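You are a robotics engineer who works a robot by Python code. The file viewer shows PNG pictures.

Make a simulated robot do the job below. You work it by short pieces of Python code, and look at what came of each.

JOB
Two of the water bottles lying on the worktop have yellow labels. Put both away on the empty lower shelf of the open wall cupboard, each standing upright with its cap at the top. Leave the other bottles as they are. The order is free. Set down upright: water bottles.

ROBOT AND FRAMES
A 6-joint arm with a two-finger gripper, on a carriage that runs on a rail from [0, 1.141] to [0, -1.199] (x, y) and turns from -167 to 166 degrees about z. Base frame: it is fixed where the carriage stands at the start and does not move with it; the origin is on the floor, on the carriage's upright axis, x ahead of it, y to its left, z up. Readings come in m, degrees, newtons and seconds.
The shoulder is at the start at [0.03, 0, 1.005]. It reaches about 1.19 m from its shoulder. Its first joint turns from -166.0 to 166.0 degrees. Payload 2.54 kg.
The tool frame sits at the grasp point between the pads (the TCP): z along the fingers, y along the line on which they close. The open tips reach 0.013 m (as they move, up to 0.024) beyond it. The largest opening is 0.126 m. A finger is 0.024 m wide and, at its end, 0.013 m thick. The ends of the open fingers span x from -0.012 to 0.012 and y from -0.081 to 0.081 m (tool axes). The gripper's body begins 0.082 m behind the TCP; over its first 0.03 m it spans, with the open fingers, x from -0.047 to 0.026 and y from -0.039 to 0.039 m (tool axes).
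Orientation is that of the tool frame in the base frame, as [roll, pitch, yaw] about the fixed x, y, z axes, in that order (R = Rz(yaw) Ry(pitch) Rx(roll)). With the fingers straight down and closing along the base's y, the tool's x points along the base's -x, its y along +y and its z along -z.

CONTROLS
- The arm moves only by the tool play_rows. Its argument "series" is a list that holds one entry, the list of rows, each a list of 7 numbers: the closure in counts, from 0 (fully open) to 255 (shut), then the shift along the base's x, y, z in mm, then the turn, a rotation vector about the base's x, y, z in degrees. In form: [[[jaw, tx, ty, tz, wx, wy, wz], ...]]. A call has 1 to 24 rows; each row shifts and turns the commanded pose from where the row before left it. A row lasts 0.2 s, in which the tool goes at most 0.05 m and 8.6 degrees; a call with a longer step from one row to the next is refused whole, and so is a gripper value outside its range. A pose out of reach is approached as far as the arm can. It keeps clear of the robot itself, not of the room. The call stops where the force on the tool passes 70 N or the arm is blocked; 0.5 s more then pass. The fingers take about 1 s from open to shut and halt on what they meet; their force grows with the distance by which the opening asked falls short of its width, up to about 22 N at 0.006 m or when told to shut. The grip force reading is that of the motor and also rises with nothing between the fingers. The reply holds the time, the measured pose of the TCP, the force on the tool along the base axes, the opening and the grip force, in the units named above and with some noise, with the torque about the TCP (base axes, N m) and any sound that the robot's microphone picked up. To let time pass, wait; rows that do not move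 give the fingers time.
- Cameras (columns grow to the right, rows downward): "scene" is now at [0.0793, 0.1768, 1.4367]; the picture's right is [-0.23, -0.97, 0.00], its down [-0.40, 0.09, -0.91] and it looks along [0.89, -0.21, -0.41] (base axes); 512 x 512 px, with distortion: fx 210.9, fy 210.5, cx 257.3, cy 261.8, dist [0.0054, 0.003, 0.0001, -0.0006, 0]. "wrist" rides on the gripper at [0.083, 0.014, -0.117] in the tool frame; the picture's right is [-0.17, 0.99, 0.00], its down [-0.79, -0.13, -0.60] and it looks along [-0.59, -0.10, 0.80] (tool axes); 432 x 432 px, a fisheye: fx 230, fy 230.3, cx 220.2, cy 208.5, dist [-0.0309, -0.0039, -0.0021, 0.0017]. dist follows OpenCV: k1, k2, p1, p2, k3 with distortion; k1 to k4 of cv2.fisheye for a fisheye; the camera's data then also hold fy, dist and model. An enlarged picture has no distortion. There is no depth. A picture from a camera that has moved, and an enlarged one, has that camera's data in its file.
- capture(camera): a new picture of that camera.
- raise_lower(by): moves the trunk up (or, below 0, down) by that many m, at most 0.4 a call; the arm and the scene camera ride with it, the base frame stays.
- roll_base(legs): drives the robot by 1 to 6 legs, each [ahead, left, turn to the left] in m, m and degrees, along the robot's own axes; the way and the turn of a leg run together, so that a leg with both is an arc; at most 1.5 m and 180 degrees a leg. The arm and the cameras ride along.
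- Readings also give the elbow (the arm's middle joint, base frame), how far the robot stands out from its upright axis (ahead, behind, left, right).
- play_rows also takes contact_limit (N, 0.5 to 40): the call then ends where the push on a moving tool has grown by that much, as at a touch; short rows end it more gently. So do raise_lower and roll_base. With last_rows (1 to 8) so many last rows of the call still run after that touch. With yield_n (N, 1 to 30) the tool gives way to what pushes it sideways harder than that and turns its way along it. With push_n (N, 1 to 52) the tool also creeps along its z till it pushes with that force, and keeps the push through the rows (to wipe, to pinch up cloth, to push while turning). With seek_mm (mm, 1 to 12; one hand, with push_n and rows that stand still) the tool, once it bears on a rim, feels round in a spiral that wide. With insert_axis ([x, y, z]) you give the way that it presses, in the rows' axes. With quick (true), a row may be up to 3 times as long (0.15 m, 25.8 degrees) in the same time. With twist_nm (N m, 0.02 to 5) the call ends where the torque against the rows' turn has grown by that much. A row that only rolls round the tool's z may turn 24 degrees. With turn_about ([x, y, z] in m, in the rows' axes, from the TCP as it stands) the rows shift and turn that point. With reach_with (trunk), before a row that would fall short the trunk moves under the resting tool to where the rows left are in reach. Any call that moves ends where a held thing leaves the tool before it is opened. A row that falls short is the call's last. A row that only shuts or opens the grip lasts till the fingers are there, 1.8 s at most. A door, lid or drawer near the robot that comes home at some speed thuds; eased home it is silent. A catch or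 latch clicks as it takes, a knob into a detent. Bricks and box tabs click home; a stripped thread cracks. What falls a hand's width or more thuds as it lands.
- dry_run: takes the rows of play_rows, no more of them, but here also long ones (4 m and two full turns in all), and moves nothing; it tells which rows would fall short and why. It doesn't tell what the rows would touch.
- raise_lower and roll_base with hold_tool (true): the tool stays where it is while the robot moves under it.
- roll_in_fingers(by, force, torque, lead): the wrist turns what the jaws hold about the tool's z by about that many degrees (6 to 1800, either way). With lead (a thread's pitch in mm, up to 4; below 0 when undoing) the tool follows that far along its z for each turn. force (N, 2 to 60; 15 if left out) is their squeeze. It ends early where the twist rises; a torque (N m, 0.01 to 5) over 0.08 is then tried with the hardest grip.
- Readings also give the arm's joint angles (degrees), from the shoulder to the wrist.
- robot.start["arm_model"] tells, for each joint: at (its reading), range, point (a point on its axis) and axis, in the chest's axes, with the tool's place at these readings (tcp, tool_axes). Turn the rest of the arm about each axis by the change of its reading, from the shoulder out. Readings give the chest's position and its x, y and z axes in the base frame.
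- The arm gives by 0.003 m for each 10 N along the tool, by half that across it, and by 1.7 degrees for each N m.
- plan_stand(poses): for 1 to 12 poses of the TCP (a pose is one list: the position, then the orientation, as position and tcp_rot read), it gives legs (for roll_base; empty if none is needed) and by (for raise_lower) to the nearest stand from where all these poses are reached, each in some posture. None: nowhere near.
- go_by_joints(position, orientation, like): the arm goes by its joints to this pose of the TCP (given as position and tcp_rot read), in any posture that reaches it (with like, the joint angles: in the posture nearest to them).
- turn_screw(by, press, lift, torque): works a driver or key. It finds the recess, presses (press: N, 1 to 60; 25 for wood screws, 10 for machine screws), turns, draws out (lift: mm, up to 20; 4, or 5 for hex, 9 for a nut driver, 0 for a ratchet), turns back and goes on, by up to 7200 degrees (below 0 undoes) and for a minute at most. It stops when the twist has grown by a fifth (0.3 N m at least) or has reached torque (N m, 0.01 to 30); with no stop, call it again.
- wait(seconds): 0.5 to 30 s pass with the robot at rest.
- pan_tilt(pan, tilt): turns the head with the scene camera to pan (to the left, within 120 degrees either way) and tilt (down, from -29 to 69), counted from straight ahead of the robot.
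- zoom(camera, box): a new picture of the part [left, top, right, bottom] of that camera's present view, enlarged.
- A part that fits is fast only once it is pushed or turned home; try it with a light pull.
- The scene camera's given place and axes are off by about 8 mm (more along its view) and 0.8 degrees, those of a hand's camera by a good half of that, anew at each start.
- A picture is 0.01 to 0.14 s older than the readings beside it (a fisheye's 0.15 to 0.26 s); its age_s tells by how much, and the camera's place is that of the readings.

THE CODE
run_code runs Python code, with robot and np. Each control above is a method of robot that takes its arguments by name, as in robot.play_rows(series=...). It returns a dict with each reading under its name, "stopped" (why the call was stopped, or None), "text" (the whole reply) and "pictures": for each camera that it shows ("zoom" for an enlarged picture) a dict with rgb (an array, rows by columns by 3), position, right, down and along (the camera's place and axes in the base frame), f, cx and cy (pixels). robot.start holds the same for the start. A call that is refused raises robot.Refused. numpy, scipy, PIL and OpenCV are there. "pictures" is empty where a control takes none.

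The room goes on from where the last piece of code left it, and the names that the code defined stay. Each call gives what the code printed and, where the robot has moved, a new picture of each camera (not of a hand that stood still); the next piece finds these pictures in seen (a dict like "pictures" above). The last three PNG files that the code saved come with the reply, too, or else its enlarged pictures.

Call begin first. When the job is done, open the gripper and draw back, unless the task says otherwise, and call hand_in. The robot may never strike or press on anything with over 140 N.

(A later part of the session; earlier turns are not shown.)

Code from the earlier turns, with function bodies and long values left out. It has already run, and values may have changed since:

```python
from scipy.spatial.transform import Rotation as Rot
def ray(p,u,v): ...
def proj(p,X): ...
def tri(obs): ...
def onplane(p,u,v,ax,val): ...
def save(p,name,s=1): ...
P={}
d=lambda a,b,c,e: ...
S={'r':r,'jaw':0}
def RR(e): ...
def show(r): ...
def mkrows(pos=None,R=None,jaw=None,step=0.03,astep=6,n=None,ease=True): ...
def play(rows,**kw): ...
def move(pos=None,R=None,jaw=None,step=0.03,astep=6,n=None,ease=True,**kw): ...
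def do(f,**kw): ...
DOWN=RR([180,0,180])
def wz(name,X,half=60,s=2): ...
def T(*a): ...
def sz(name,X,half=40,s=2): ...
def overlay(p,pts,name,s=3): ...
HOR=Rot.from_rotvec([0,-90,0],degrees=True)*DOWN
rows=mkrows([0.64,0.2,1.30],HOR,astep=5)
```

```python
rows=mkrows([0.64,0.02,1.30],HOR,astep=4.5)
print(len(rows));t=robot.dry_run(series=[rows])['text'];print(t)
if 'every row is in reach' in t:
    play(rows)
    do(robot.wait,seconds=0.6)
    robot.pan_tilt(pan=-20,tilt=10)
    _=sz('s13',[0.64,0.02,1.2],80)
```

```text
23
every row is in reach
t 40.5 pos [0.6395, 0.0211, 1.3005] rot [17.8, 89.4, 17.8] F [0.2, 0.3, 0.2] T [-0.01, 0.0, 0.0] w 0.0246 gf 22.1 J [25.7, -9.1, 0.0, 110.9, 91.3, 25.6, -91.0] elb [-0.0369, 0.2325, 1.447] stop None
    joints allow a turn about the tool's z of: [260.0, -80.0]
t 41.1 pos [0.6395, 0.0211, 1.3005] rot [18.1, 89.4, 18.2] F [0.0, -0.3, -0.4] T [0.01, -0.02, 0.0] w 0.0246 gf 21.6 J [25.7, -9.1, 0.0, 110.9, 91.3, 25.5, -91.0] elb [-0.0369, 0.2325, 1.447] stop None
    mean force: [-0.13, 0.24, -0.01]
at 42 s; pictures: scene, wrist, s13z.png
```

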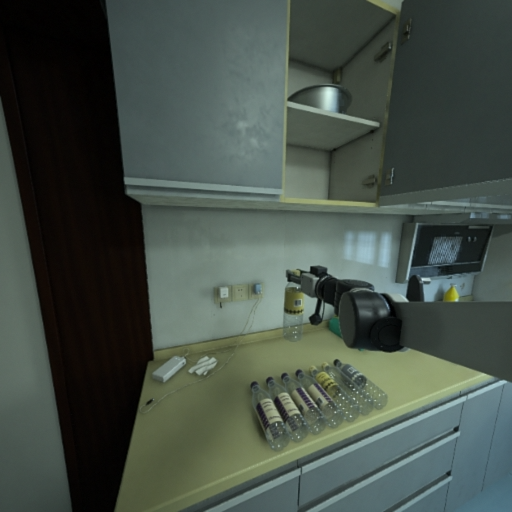

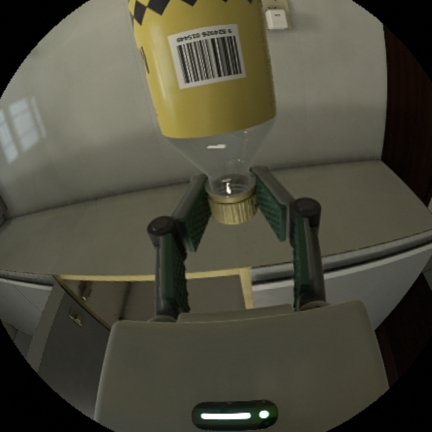

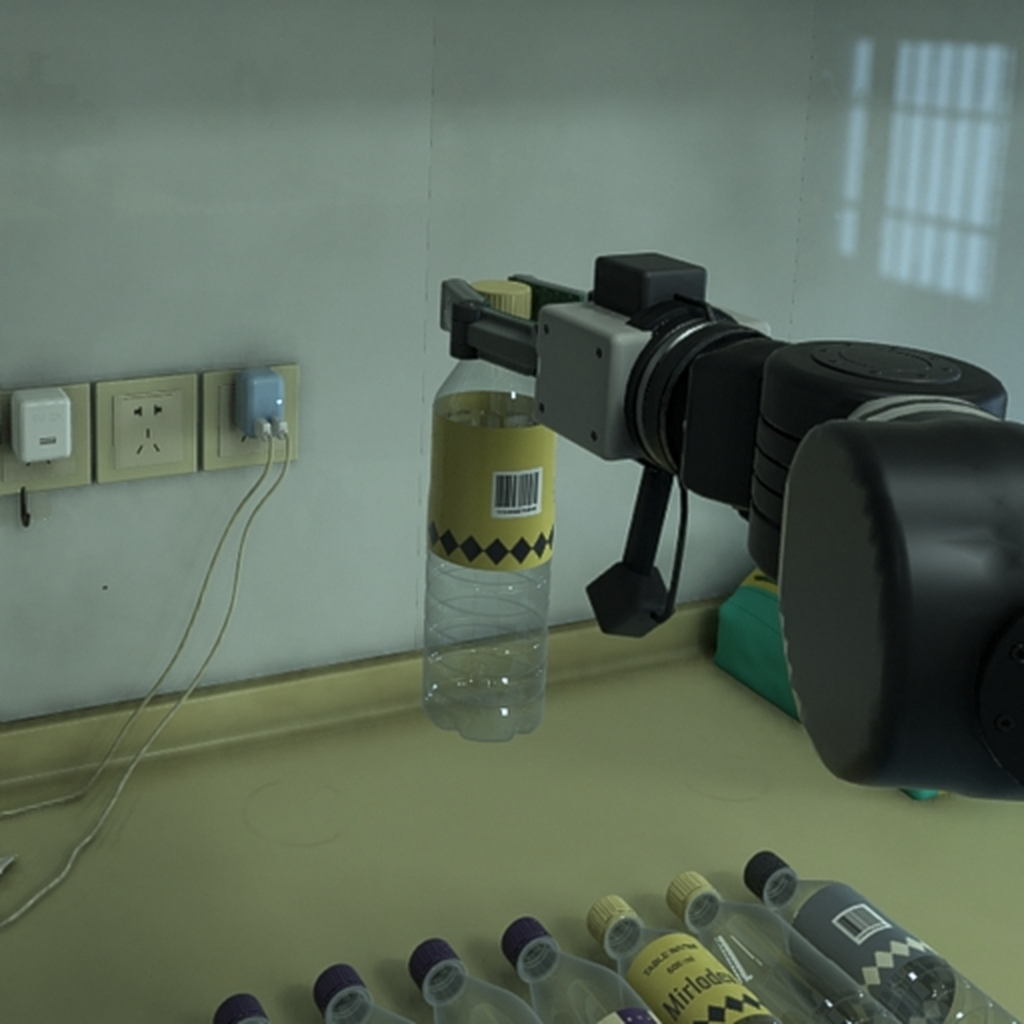

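```python
do(robot.roll_base,legs=[[0,-0.14,0]])
do(robot.raise_lower,by=0.24)
move([0.64,-0.12,1.80],HOR,step=0.025)
do(robot.wait,seconds=0.6)
robot.pan_tilt(pan=-22,tilt=0)
_=sz('s14',[0.75,-0.16,1.7],85)
P['w14']=robot.capture(camera='wrist')['pictures']['wrist']
save(P['w14'],'w14.png',2)
```

```text
t 47.7 pos [0.6403, -0.1186, 1.3007] rot [18.1, 89.3, 18.0] F [0.5, 0.2, 0.0] T [-0.02, 0.03, -0.01] w 0.0246 gf 21.6 J [25.7, -9.1, 0.0, 110.9, 91.3, 25.5, -91.0] elb [-0.0326, 0.0899, 1.4441] stop None
t 51.2 pos [0.6406, -0.1191, 1.5411] rot [19.3, 89.4, 19.2] F [0.1, 0.4, 0.5] T [-0.03, 0.0, 0.01] w 0.0246 gf 21.4 J [25.7, -9.2, 0.0, 110.7, 91.2, 25.6, -90.9] elb [-0.0346, 0.0925, 1.6823] stop None
t 54.2 pos [0.639, -0.1198, 1.8005] rot [41.3, 89.8, 41.1] F [-0.4, -0.6, -0.9] T [-0.01, 0.01, 0.0] w 0.0246 gf 21.6 J [25.9, -10.5, 0.0, 73.6, 90.5, 25.8, -90.2] elb [-0.043, 0.0975, 1.6803] stop None
    joints allow a turn about the tool's z of: [260.0, -80.0]
t 54.8 pos [0.639, -0.1198, 1.8005] rot [40.1, 89.8, 40.1] F [0.7, 0.2, -0.2] T [-0.01, 0.03, -0.01] w 0.0246 gf 21.5 J [25.9, -10.5, 0.0, 73.6, 90.5, 25.8, -90.3] elb [-0.043, 0.0975, 1.6803] stop None
    mean force: [0.16, -0.21, -0.26]
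at 56 s; pictures: scene, wrist, s14z.png, w14.png
```

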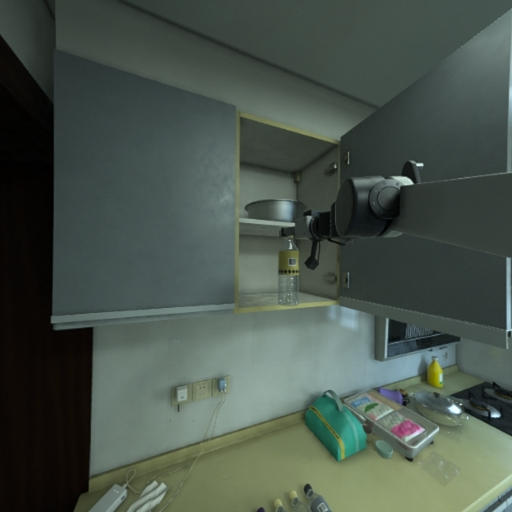

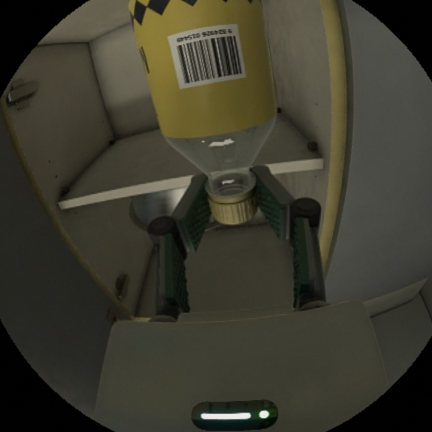

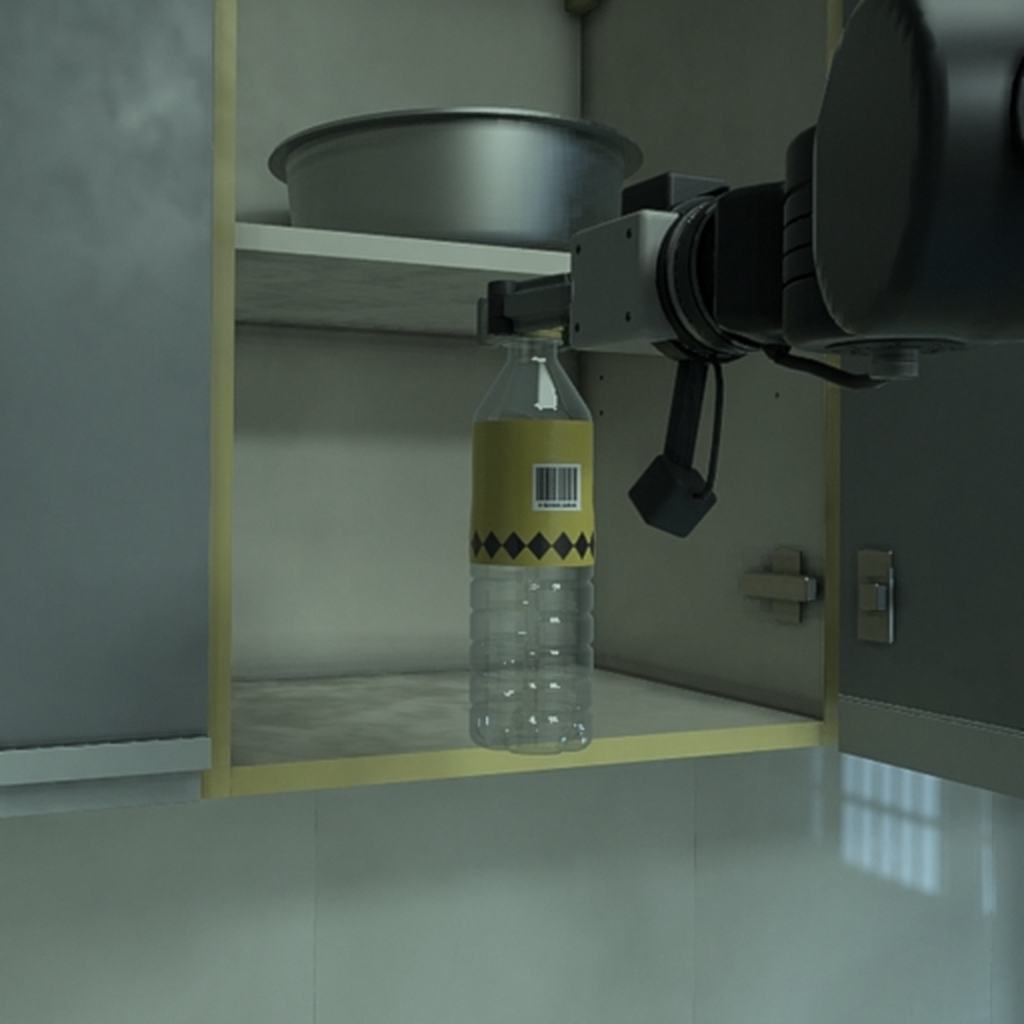

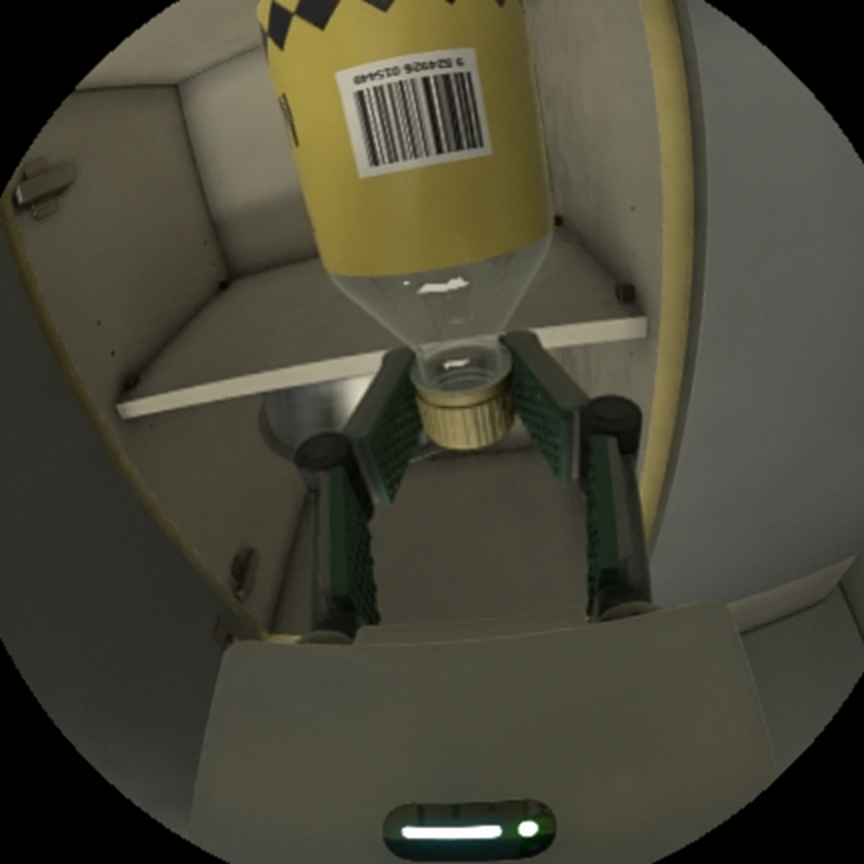

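```python
print('floor top left');T(('zc1',173,797),('zc2',239,850),('s14z',231,768))
print('floor top right');T(('zc1',809,818),('zc2',824,870),('s14z',822,721))
print('shelf bot right');T(('zc1',753,408),('zc2',736,443),('w14',117,405))
print('shelf bot left');T(('s14z',235,249),('w14',646,317))
p=P['s14z']
for nm,u,v in [('foot',531,742),('footfront',531,753),('label',532,493),('ring',533,340),('body top',551,212),('box top',668,173)]:
    print(nm,onplane(p,u/2,v/2,0,{'footfront':0.62,'body top':0.555,'box top':0.53}.get(nm,0.644)))
```

```text
floor top left
[0.7765 0.0122 1.5565] [0.0008, 0.0008, 0.0001]
floor top right
[ 0.7804 -0.4244  1.5533] [0.0014, 0.0008, 0.0006]
shelf bot right
[ 0.796  -0.4216  1.8552] [0.0006, 0.0027, 0.0021]
shelf bot left
[0.7814 0.0096 1.8538] [0.0031, 0.0031]
foot [ 0.644      -0.1087051   1.58708954]
footfront [ 0.62       -0.09471704  1.5871784 ]
label [ 0.644      -0.10931425  1.71529544]
ring [ 0.644      -0.10991651  1.79414242]
body top [ 0.555      -0.06689509  1.83871593]
box top [ 0.53       -0.11009776  1.85403463]
at 56 s; pictures: none, as the robot has not moved
```

```python
move([0.71,-0.12,1.787],HOR,step=0.02)
move([0.80,-0.12,1.787],HOR,step=0.012,contact_limit=4)
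_=sz('s15',[0.8,-0.12,1.7],65)
```

```text
t 57.5 pos [0.7093, -0.1197, 1.7868] rot [-82.5, 89.7, -82.7] F [-0.4, -0.8, 0.3] T [-0.01, -0.01, -0.04] w 0.0246 gf 21.8 J [22.2, -2.9, 0.0, 76.4, 90.1, 22.1, -90.4] elb [0.0065, 0.0686, 1.6889] stop None
    joints allow a turn about the tool's z of: [260.0, -80.0]
t 61.7 pos [0.801, -0.1193, 1.7864] rot [126.5, 89.6, 126.3] F [0.3, 1.0, 0.2] T [0.03, 0.0, 0.0] w 0.0246 gf 21.2 J [18.7, 8.2, 0.0, 75.8, 89.2, 18.6, -88.9] elb [0.0921, 0.0413, 1.6857] stop None
    joints allow a turn about the tool's z of: [260.0, -80.0]
at 62 s; pictures: scene, wrist, s15z.png
```

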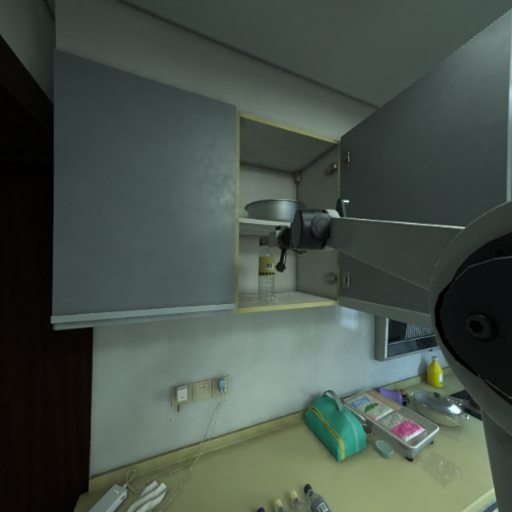

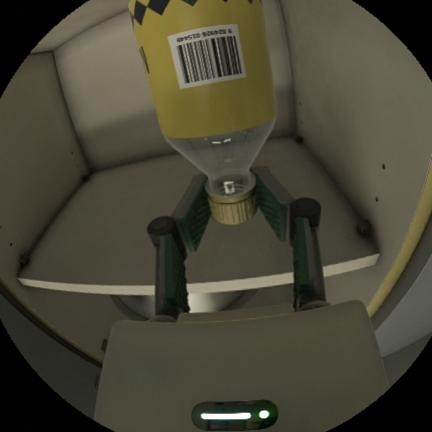

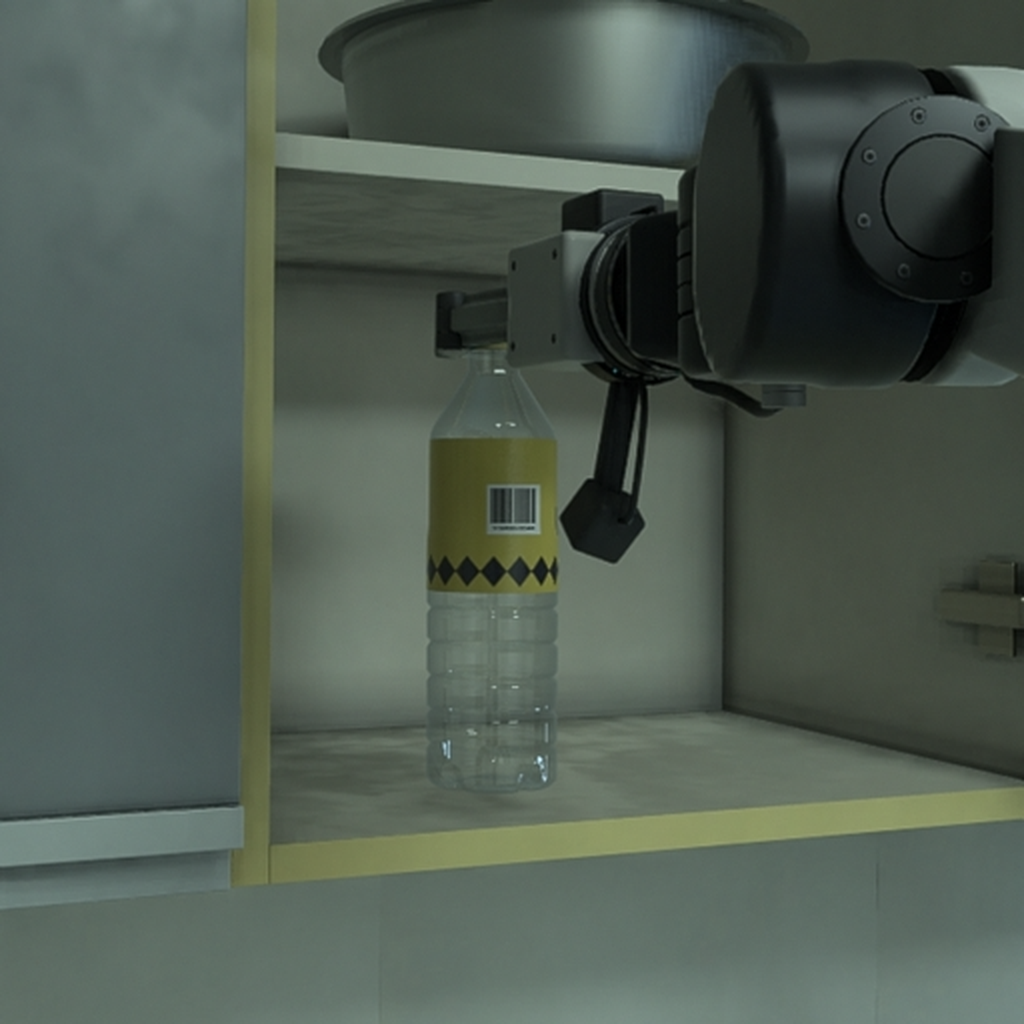

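```python
r=move([0.875,-0.12,1.783],HOR,step=0.012,contact_limit=4)
if not r['stopped']:
    do(robot.wait,seconds=0.6)
    r=play([[255,0,0,-1,0,0,0]]*22,contact_limit=2.5)
    do(robot.wait,seconds=1.0)
_=sz('s16',[0.87,-0.11,1.68],50)
```

```text
t 65.3 pos [0.8755, -0.1214, 1.7825] rot [-98.4, 89.7, -97.9] F [-0.3, -0.3, -0.5] T [-0.01, 0.03, 0.01] w 0.0246 gf 21.7 J [16.8, 18.2, 0.0, 73.7, 89.8, 17.2, -90.1] elb [0.1647, 0.0177, 1.6683] stop None
    joints allow a turn about the tool's z of: [260.0, -80.0]
t 65.9 pos [0.8757, -0.1214, 1.7826] rot [-95.6, 89.7, -95.3] F [-0.1, 0.4, -0.2] T [-0.01, -0.06, 0.01] w 0.0246 gf 21.2 J [16.8, 18.2, 0.0, 73.7, 89.9, 17.2, -90.2] elb [0.1647, 0.0177, 1.6683] stop None
    mean force: [-0.23, -0.23, -0.2]
t 69.0 pos [0.8736, -0.1195, 1.7725] rot [-76.1, 89.7, -75.7] F [-0.1, -0.3, 0.7] T [-0.02, -0.05, 0.0] w 0.0246 gf 20.4 J [16.8, 17.6, 0.0, 75.5, 90.3, 17.2, -90.6] elb [0.1613, 0.0238, 1.6698] stop stopped in row 13: the force on the tool changed by as much as was asked; the commanded pose now lies on the row's line, as far along as the tool got
    joints allow a turn about the tool's z of: [260.0, -80.0]
    stopped in row 13: the force on the tool changed by as much as was asked; the commanded pose now lies on the row's line, as far along as the tool got
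t 70.0 pos [0.8737, -0.1195, 1.7725] rot [-81.5, 89.6, -81.0] F [0.4, 0.0, 0.5] T [0.0, -0.07, -0.02] w 0.0246 gf 21.3 J [16.8, 17.6, 0.0, 75.5, 90.2, 17.2, -90.4] elb [0.1613, 0.0238, 1.6698] stop None
    mean force: [0.24, 0.0, 0.54]
at 70 s; pictures: scene, wrist, s16z.png
```

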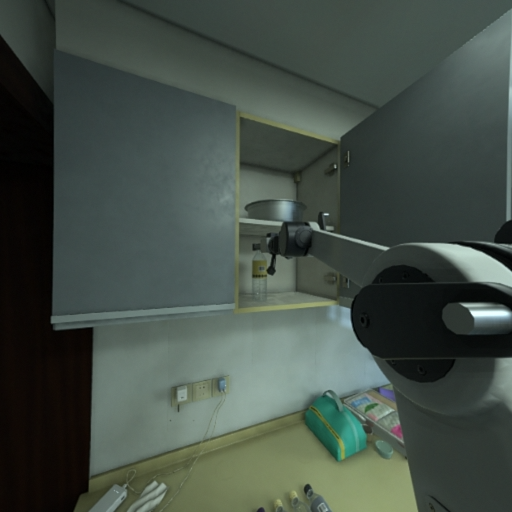

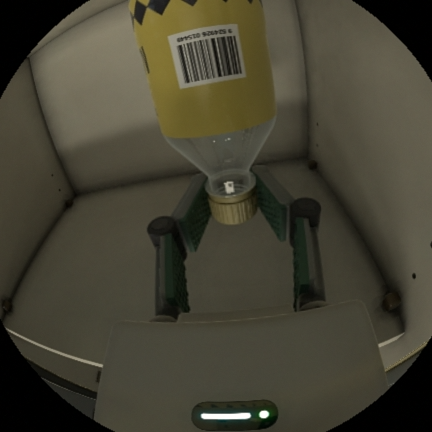

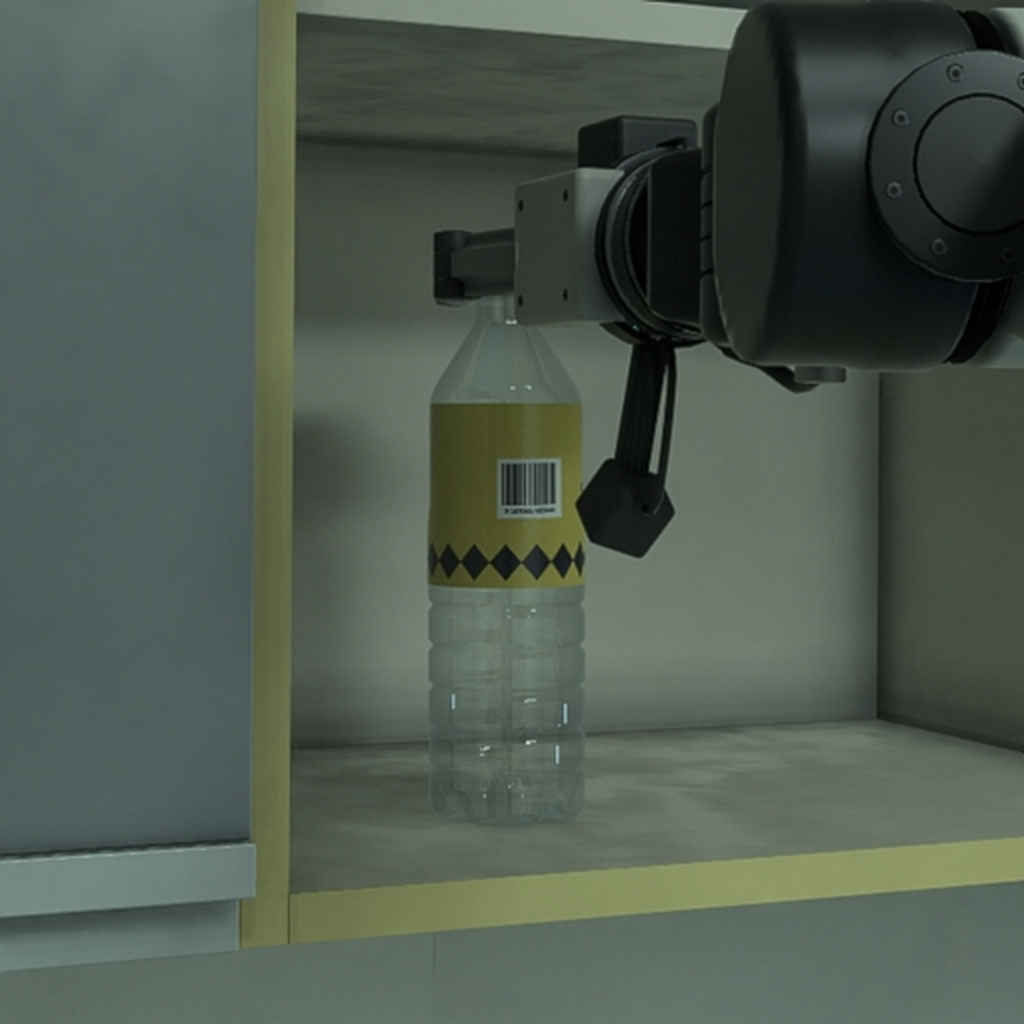

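```python
play([[j,0,0,0,0,0,0] for j in [215,205,198,190,180,165,150,135,120,120]])
do(robot.wait,seconds=1.0)
_=sz('s17',[0.87,-0.11,1.68],50)
```

```text
t 73.4 pos [0.8737, -0.1195, 1.7726] rot [-77.4, 89.7, -76.9] F [-0.3, -0.1, 0.0] T [-0.01, 0.01, -0.02] w 0.0654 gf 0.1 J [16.8, 17.6, 0.0, 75.5, 90.2, 17.2, -90.5] elb [0.1613, 0.0238, 1.6698] stop None
    mean force: [-0.08, -0.14, 0.15]
    joints allow a turn about the tool's z of: [260.0, -80.0]
t 74.4 pos [0.8738, -0.1195, 1.7726] rot [-77.5, 89.7, -77.0] F [-0.8, -0.7, 0.0] T [0.0, -0.01, 0.04] w 0.0654 gf 0.0 J [16.8, 17.6, 0.0, 75.5, 90.2, 17.2, -90.5] elb [0.1613, 0.0238, 1.6698] stop None
    mean force: [-0.04, -0.23, 0.2]
at 74 s; pictures: scene, wrist, s17z.png
```

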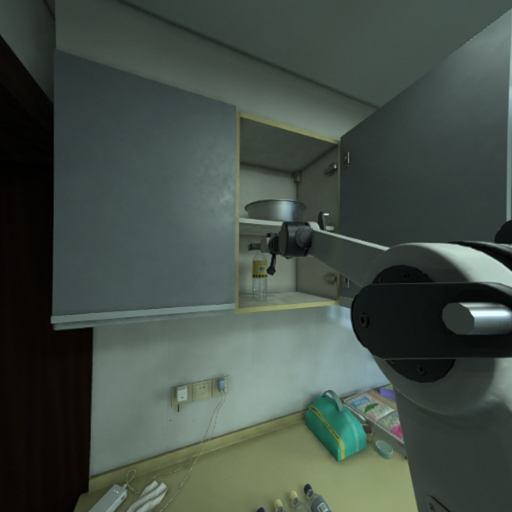

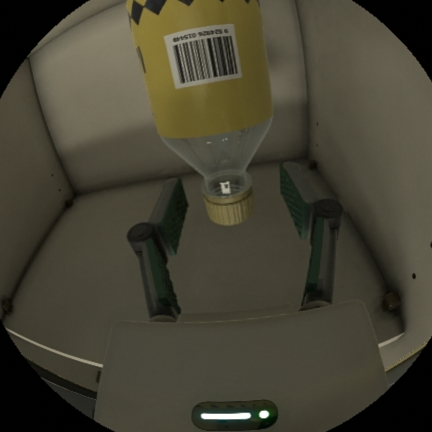

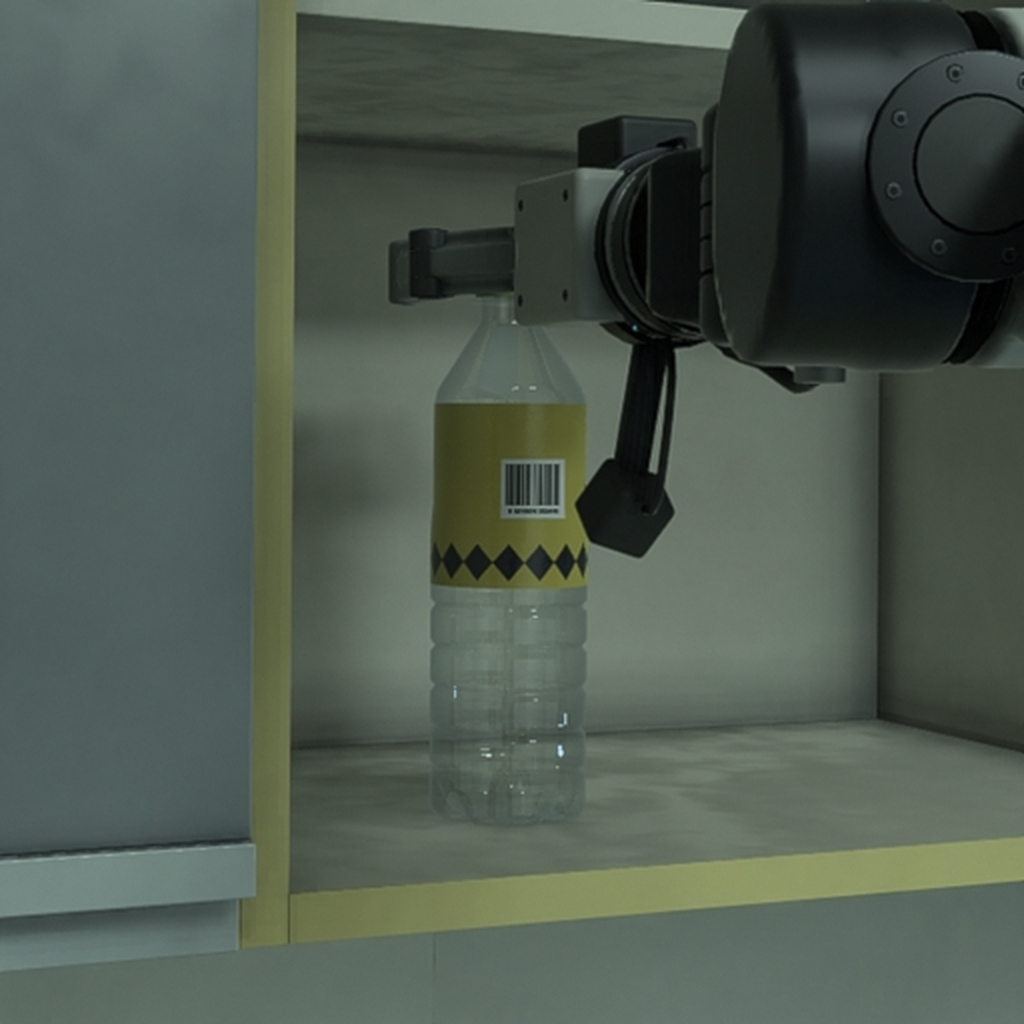

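```python
move([0.81,-0.1195,1.7726],None,step=0.012)
move([0.64,-0.12,1.7726],HOR,step=0.03)
_=sz('s18',[0.87,-0.11,1.68],60)
move([0.64,-0.12,1.54],HOR,step=0.035)
do(robot.raise_lower,by=-0.24)
rows=mkrows([0.68,-0.137,1.06],DOWN,astep=4.5)
t=robot.dry_run(series=[rows])['text'];print(len(rows),t)
if 'every row is in reach' in t:
    play(rows)
    do(robot.wait,seconds=0.6)
    robot.pan_tilt(pan=-20,tilt=35)
    wz('w19',[0.70,-0.13,0.86],70)
```

```text
t 76.6 pos [0.8114, -0.1209, 1.772] rot [-75.9, 89.6, -75.6] F [0.6, 0.3, -0.9] T [-0.01, 0.01, 0.03] w 0.0654 gf 0.1 J [18.7, 9.2, 0.0, 77.8, 90.2, 19.0, -90.5] elb [0.0977, 0.0403, 1.6859] stop None
    joints allow a turn about the tool's z of: [260.0, -80.0]
t 78.6 pos [0.6404, -0.1182, 1.7733] rot [112.8, 89.7, 113.1] F [0.1, -0.1, -1.2] T [-0.03, 0.01, -0.02] w 0.0654 gf 0.0 J [25.9, -11.1, 0.0, 77.1, 89.7, 26.2, -89.4] elb [-0.0469, 0.0979, 1.682] stop None
    joints allow a turn about the tool's z of: [260.0, -80.0]
t 81.1 pos [0.6371, -0.121, 1.5404] rot [-36.7, 89.8, -36.8] F [0.0, 0.2, 0.0] T [-0.02, 0.0, -0.01] w 0.0654 gf 0.0 J [26.1, -9.2, 0.0, 110.6, 90.4, 25.9, -90.5] elb [-0.036, 0.0916, 1.6839] stop None
    joints allow a turn about the tool's z of: [260.0, -80.0]
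t 84.3 pos [0.6397, -0.1213, 1.3016] rot [-39.6, 89.8, -39.7] F [-0.4, -0.5, 0.1] T [0.02, 0.04, 0.0] w 0.0654 gf 0.0 J [26.1, -9.2, 0.0, 110.5, 90.4, 25.9, -90.5] elb [-0.0333, 0.0914, 1.4455] stop None
23 every row is in reach
t 89.3 pos [0.6793, -0.1359, 1.0604] rot [179.8, 0.1, -179.9] F [-0.3, -0.1, 0.1] T [0.03, 0.01, -0.01] w 0.0654 gf 0.1 J [17.1, 24.0, 0.0, 106.6, 0.2, 90.0, -17.2] elb [0.2033, 0.0094, 1.4131] stop None
    joints allow a turn about the tool's z of: [190.0, -150.0]
t 89.9 pos [0.6793, -0.1361, 1.0601] rot [179.8, 0.0, -179.9] F [-0.2, -0.2, 0.0] T [0.0, 0.0, -0.01] w 0.0654 gf 0.1 J [17.1, 24.1, 0.0, 106.6, 0.2, 90.0, -17.2] elb [0.2057, 0.0078, 1.4131] stop None
    mean force: [-0.22, 0.11, -0.17]
at 91 s; pictures: scene, wrist, s18z.png, w19z.png
```

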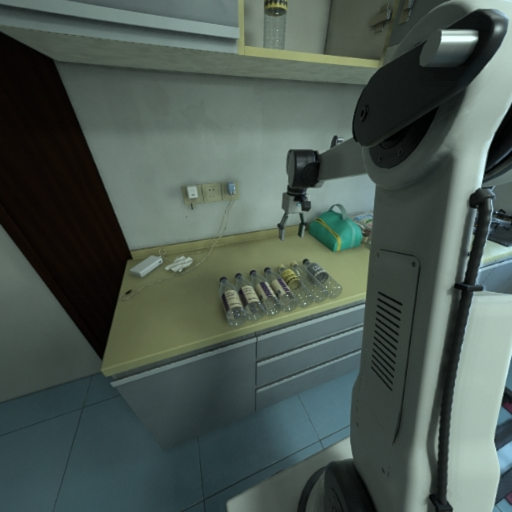

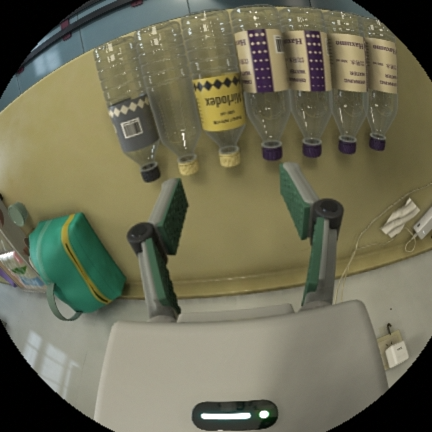

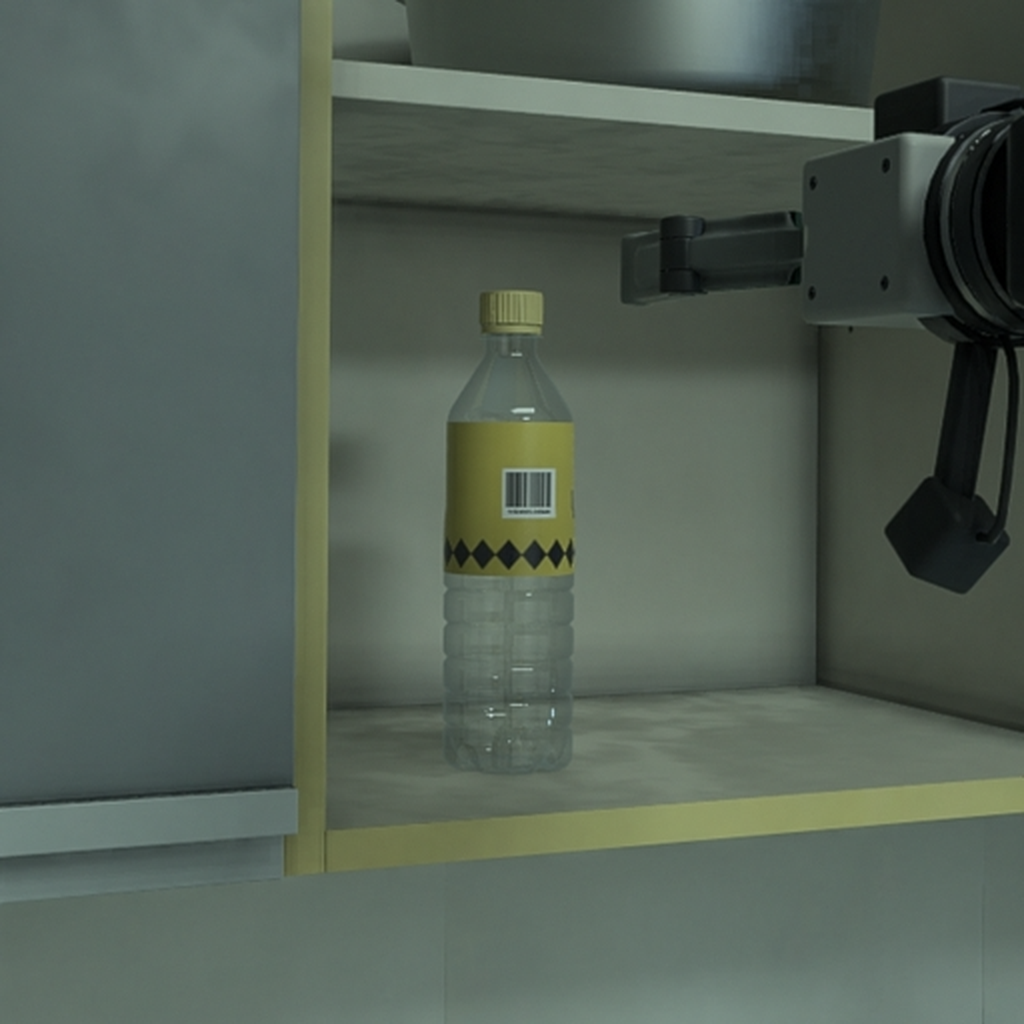

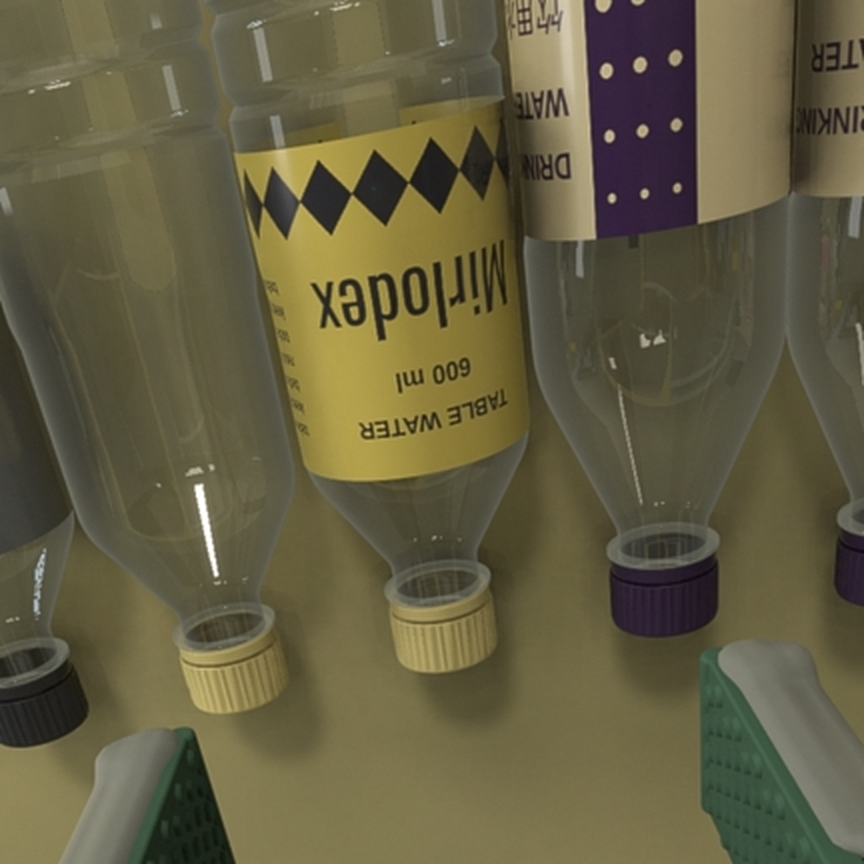

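```python
move([0.72,-0.21,0.97],DOWN,jaw=158);do(robot.wait,seconds=0.6)
wz('w20',[0.72,-0.13,0.86],70)
move([0.742,-0.139,0.92],DOWN,step=0.02);do(robot.wait,seconds=0.6)
wz('w21',[0.73,-0.13,0.86],80)
```

```text
t 93.2 pos [0.7189, -0.2114, 0.9678] rot [-179.7, -0.3, -179.9] F [0.7, 0.5, 0.7] T [0.01, -0.03, -0.01] w 0.0462 gf 0.0 J [21.5, 35.8, 0.0, 113.3, -0.2, 90.1, -21.6] elb [0.2735, -0.0371, 1.3658] stop None
    joints allow a turn about the tool's z of: [190.0, -150.0]
t 93.8 pos [0.7188, -0.2113, 0.9678] rot [-179.6, -0.2, -179.9] F [0.0, 0.9, -0.3] T [0.0, -0.01, -0.01] w 0.0462 gf 0.0 J [21.5, 35.8, 0.0, 113.3, -0.3, 90.0, -21.6] elb [0.2735, -0.0371, 1.3658] stop None
    mean force: [0.11, 0.06, -0.01]
t 95.7 pos [0.7419, -0.1383, 0.9203] rot [179.9, 0.0, 179.6] F [0.0, -0.1, -0.6] T [-0.01, 0.01, 0.01] w 0.0462 gf 0.2 J [15.7, 38.4, 0.0, 118.8, 0.1, 90.0, -15.3] elb [0.2994, -0.0139, 1.3569] stop None
    joints allow a turn about the tool's z of: [180.0, -150.0]
t 96.3 pos [0.7419, -0.1384, 0.9202] rot [179.8, 0.1, 179.6] F [-0.5, 0.3, 0.8] T [-0.02, -0.03, 0.0] w 0.0462 gf 0.1 J [15.7, 38.4, 0.0, 118.8, 0.2, 90.0, -15.3] elb [0.2994, -0.0139, 1.3569] stop None
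    mean force: [0.06, -0.19, 0.14]
at 96 s; pictures: scene, wrist, w20z.png, w21z.png
```

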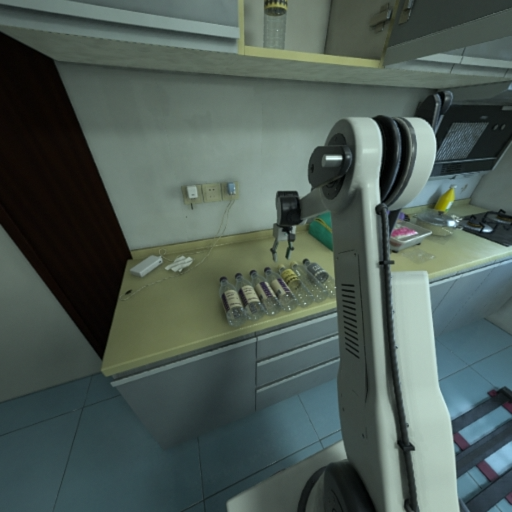

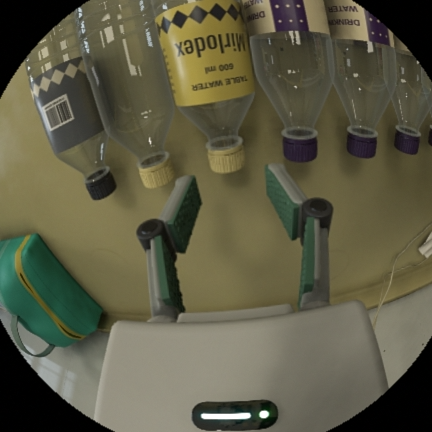

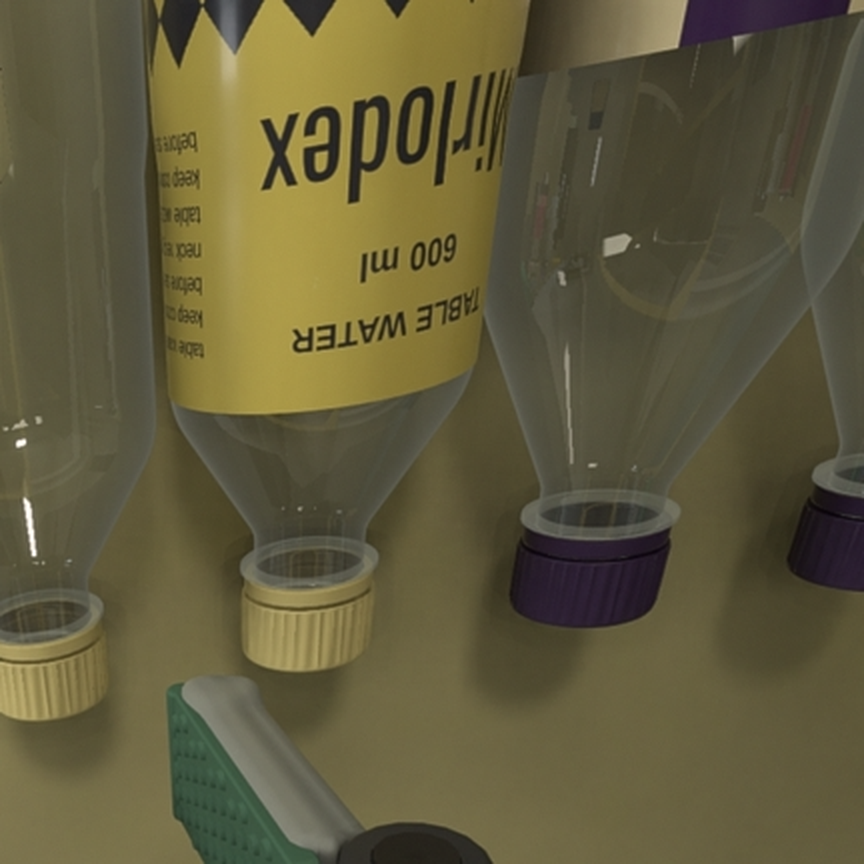

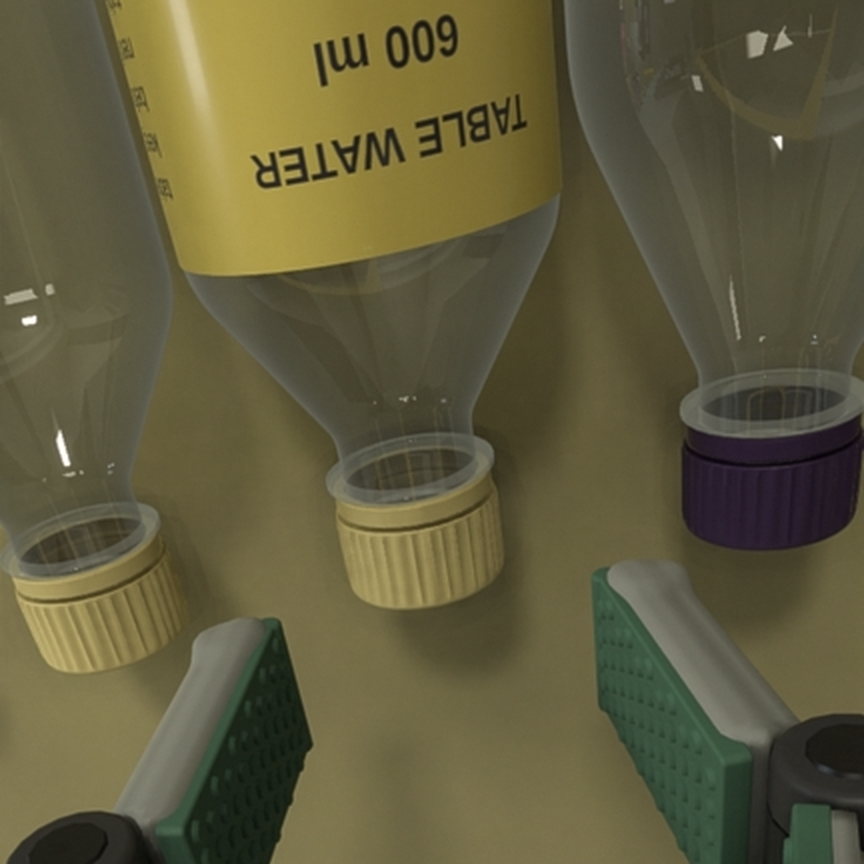

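```python
print('ring6');X6=T(('w19z',438,582),('w20z',310,562),('w21z',410,471))
print('ring5');T(('w19z',664,546),('w20z',600,514),('w21z',776,404))
print('ring7');T(('w19z',224,627),('w20z',42,617),('w21z',80,541))
print('cap6');T(('w19z',444,634),('w20z',307,626),('w21z',421,548))
def mid(n,a,b,z=0.8545):
    p=P[n];o,d1=ray(p,a[0]/2,a[1]/2);_,d2=ray(p,b[0]/2,b[1]/2);d=d1+d2
    return np.round(o+d*(z-o[2])/d[2],4)
print('b6',mid('w19z',(306,470),(528,434)),mid('w19z',(236,153),(506,99)),mid('w19z',(385,592),(491,573)))
print('b1',mid('w4z',(314,436),(538,396)),mid('w4z',(241,119),(513,66)),mid('w4z',(394,557),(501,539)))
```

```text
ring6
[ 0.7255 -0.1306  0.8552] [0.0014, 0.0002, 0.0014]
ring5
[ 0.7257 -0.064   0.8536] [0.0008, 0.0006, 0.0014]
ring7
[ 0.7279 -0.1954  0.8567] [0.0011, 0.0005, 0.0007]
cap6
[ 0.741  -0.131   0.8565] [0.0013, 0.0001, 0.0012]
b6 [ 0.6876 -0.1299  0.8545] [ 0.6119 -0.1293  0.8545] [ 0.7255 -0.1293  0.8545]
b1 [0.6803 0.1982 0.8545] [0.6049 0.1988 0.8545] [0.7187 0.1985 0.8545]
at 96 s; pictures: none, as the robot has not moved
```

```python
move([0.7375,-0.139,0.885],DOWN,step=0.008)
do(robot.wait,seconds=0.6)
wz('w22',[0.738,-0.13,0.865],80)
_=sz('s22',[0.73,-0.13,0.88],30)
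```

```text
t 98.0 pos [0.7381, -0.1369, 0.8858] rot [179.9, 0.1, -179.9] F [0.2, 1.0, -0.9] T [0.02, -0.02, -0.01] w 0.0462 gf 0.0 J [15.8, 40.2, 0.0, 122.9, 0.2, 90.0, -15.9] elb [0.3057, -0.0166, 1.3448] stop None
    joints allow a turn about the tool's z of: [180.0, -150.0]
t 98.6 pos [0.7381, -0.1369, 0.8857] rot [179.9, 0.1, -179.9] F [0.7, 0.0, -0.4] T [0.0, -0.02, 0.01] w 0.0462 gf 0.0 J [15.8, 40.2, 0.0, 122.9, 0.2, 90.0, -15.9] elb [0.3057, -0.0166, 1.3448] stop None
    mean force: [0.22, 0.43, -0.31]
at 99 s; pictures: scene, wrist, w22z.png, s22z.png
```

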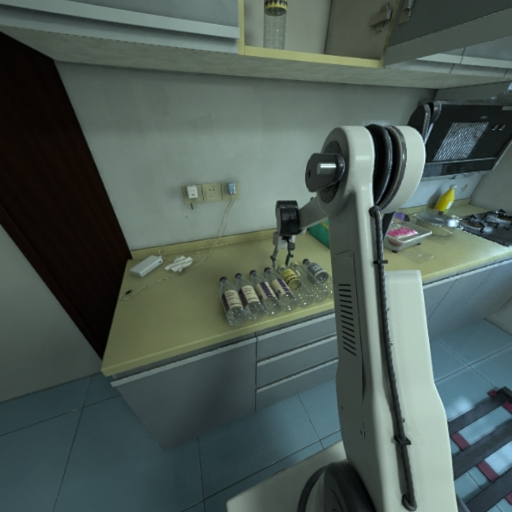

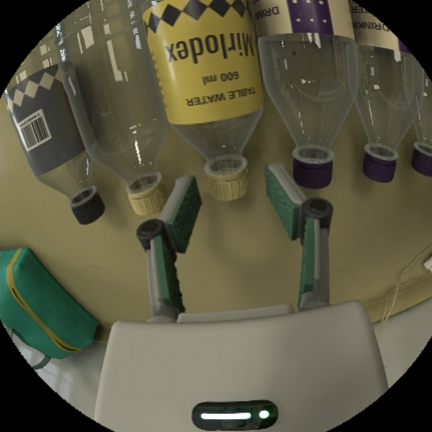

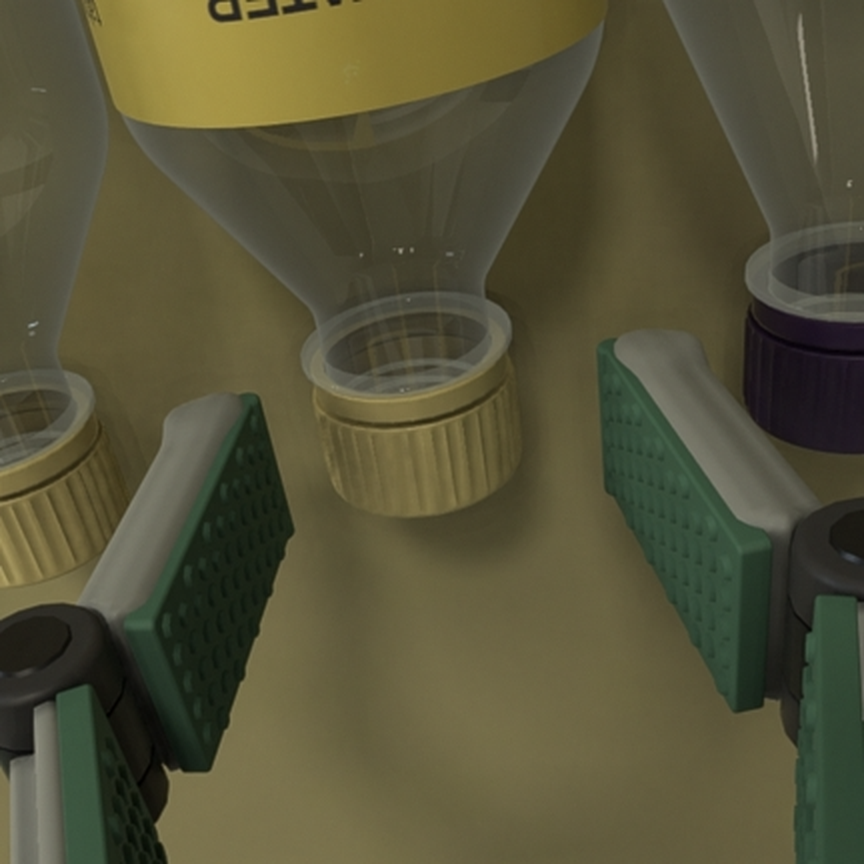

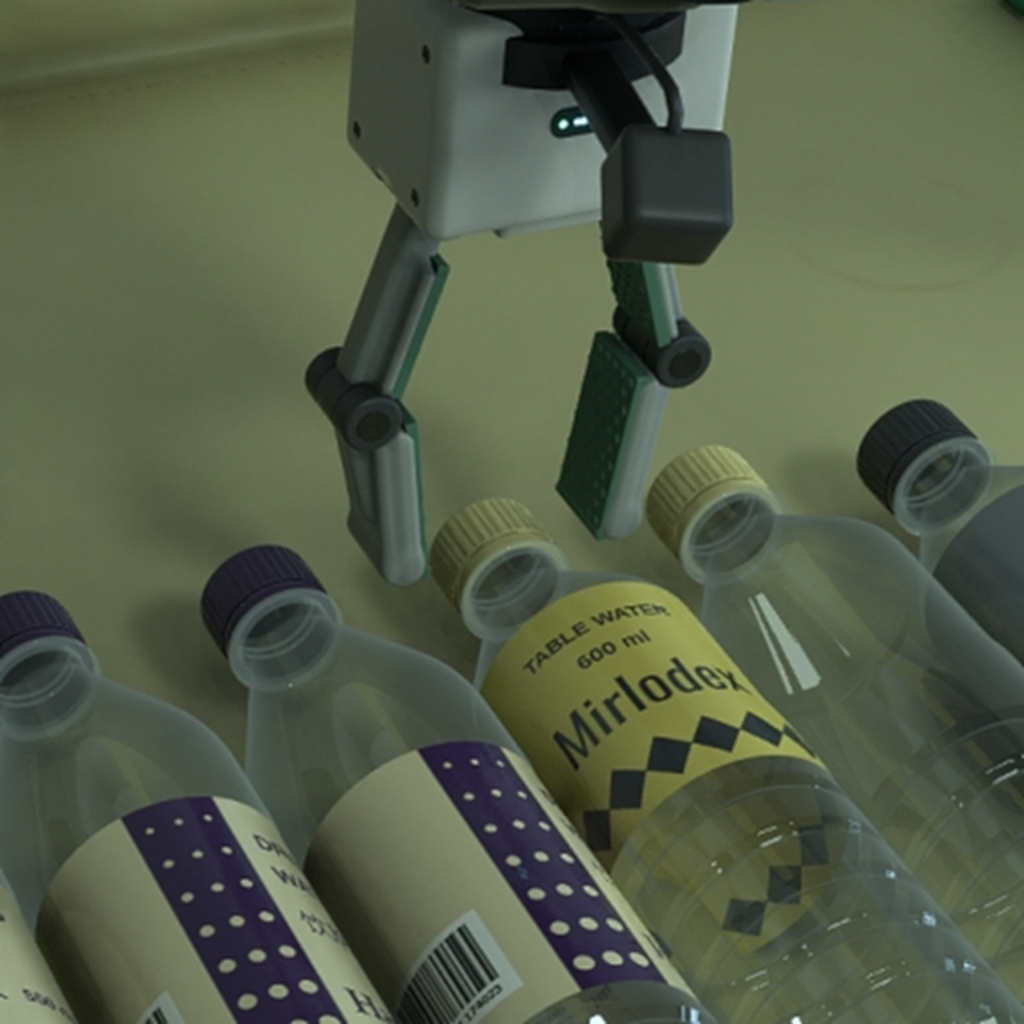

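```python
move([0.7378,-0.139,0.859],DOWN,step=0.008,contact_limit=4)
do(robot.wait,seconds=0.6)
def zraw(box,name):
    zz=robot.zoom(camera='wrist',box=box)['pictures']['zoom'];P[name]=zz;save(zz,name+'.png',2);return zz
wz('w23',[0.738,-0.13,0.855],80)
def inTool(p,u,v):
    o,d=ray(p,u/2,v/2);return np.array([d@p['right'],d@p['down']])/(d@p['along'])
print('closed ring of bottle 1',inTool(P['w10z'],407,349),'before',inTool(P['w9z'],394,347))
pz=P['w23z'];print('expected px of the ring when closed',2*(inTool(P['w10z'],407,349)*pz['f']+[pz['cx'],pz['cy']]))
```

```text
t 100.6 pos [0.7378, -0.1418, 0.8596] rot [-179.7, -0.1, -179.9] F [0.2, 1.1, 0.6] T [0.02, 0.01, 0.02] w 0.0462 gf 0.0 J [15.9, 42.3, 0.0, 125.7, -0.3, 90.0, -15.9] elb [0.3197, -0.0208, 1.334] stop None
    joints allow a turn about the tool's z of: [180.0, -150.0]
t 101.2 pos [0.7379, -0.1417, 0.8594] rot [-179.7, -0.1, -179.9] F [-0.5, 0.0, 0.0] T [0.0, 0.0, 0.0] w 0.0462 gf 0.0 J [15.9, 42.3, 0.0, 125.7, -0.3, 90.0, -15.9] elb [0.3197, -0.0208, 1.334] stop None
    mean force: [0.34, -0.07, -0.18]
closed ring of bottle 1 [ 0.04619633 -0.10939444] before [ 0.03449018 -0.11107821]
expected px of the ring when closed [389.20075308 361.22853979]
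at 101 s; pictures: scene, wrist, w23z.png
```

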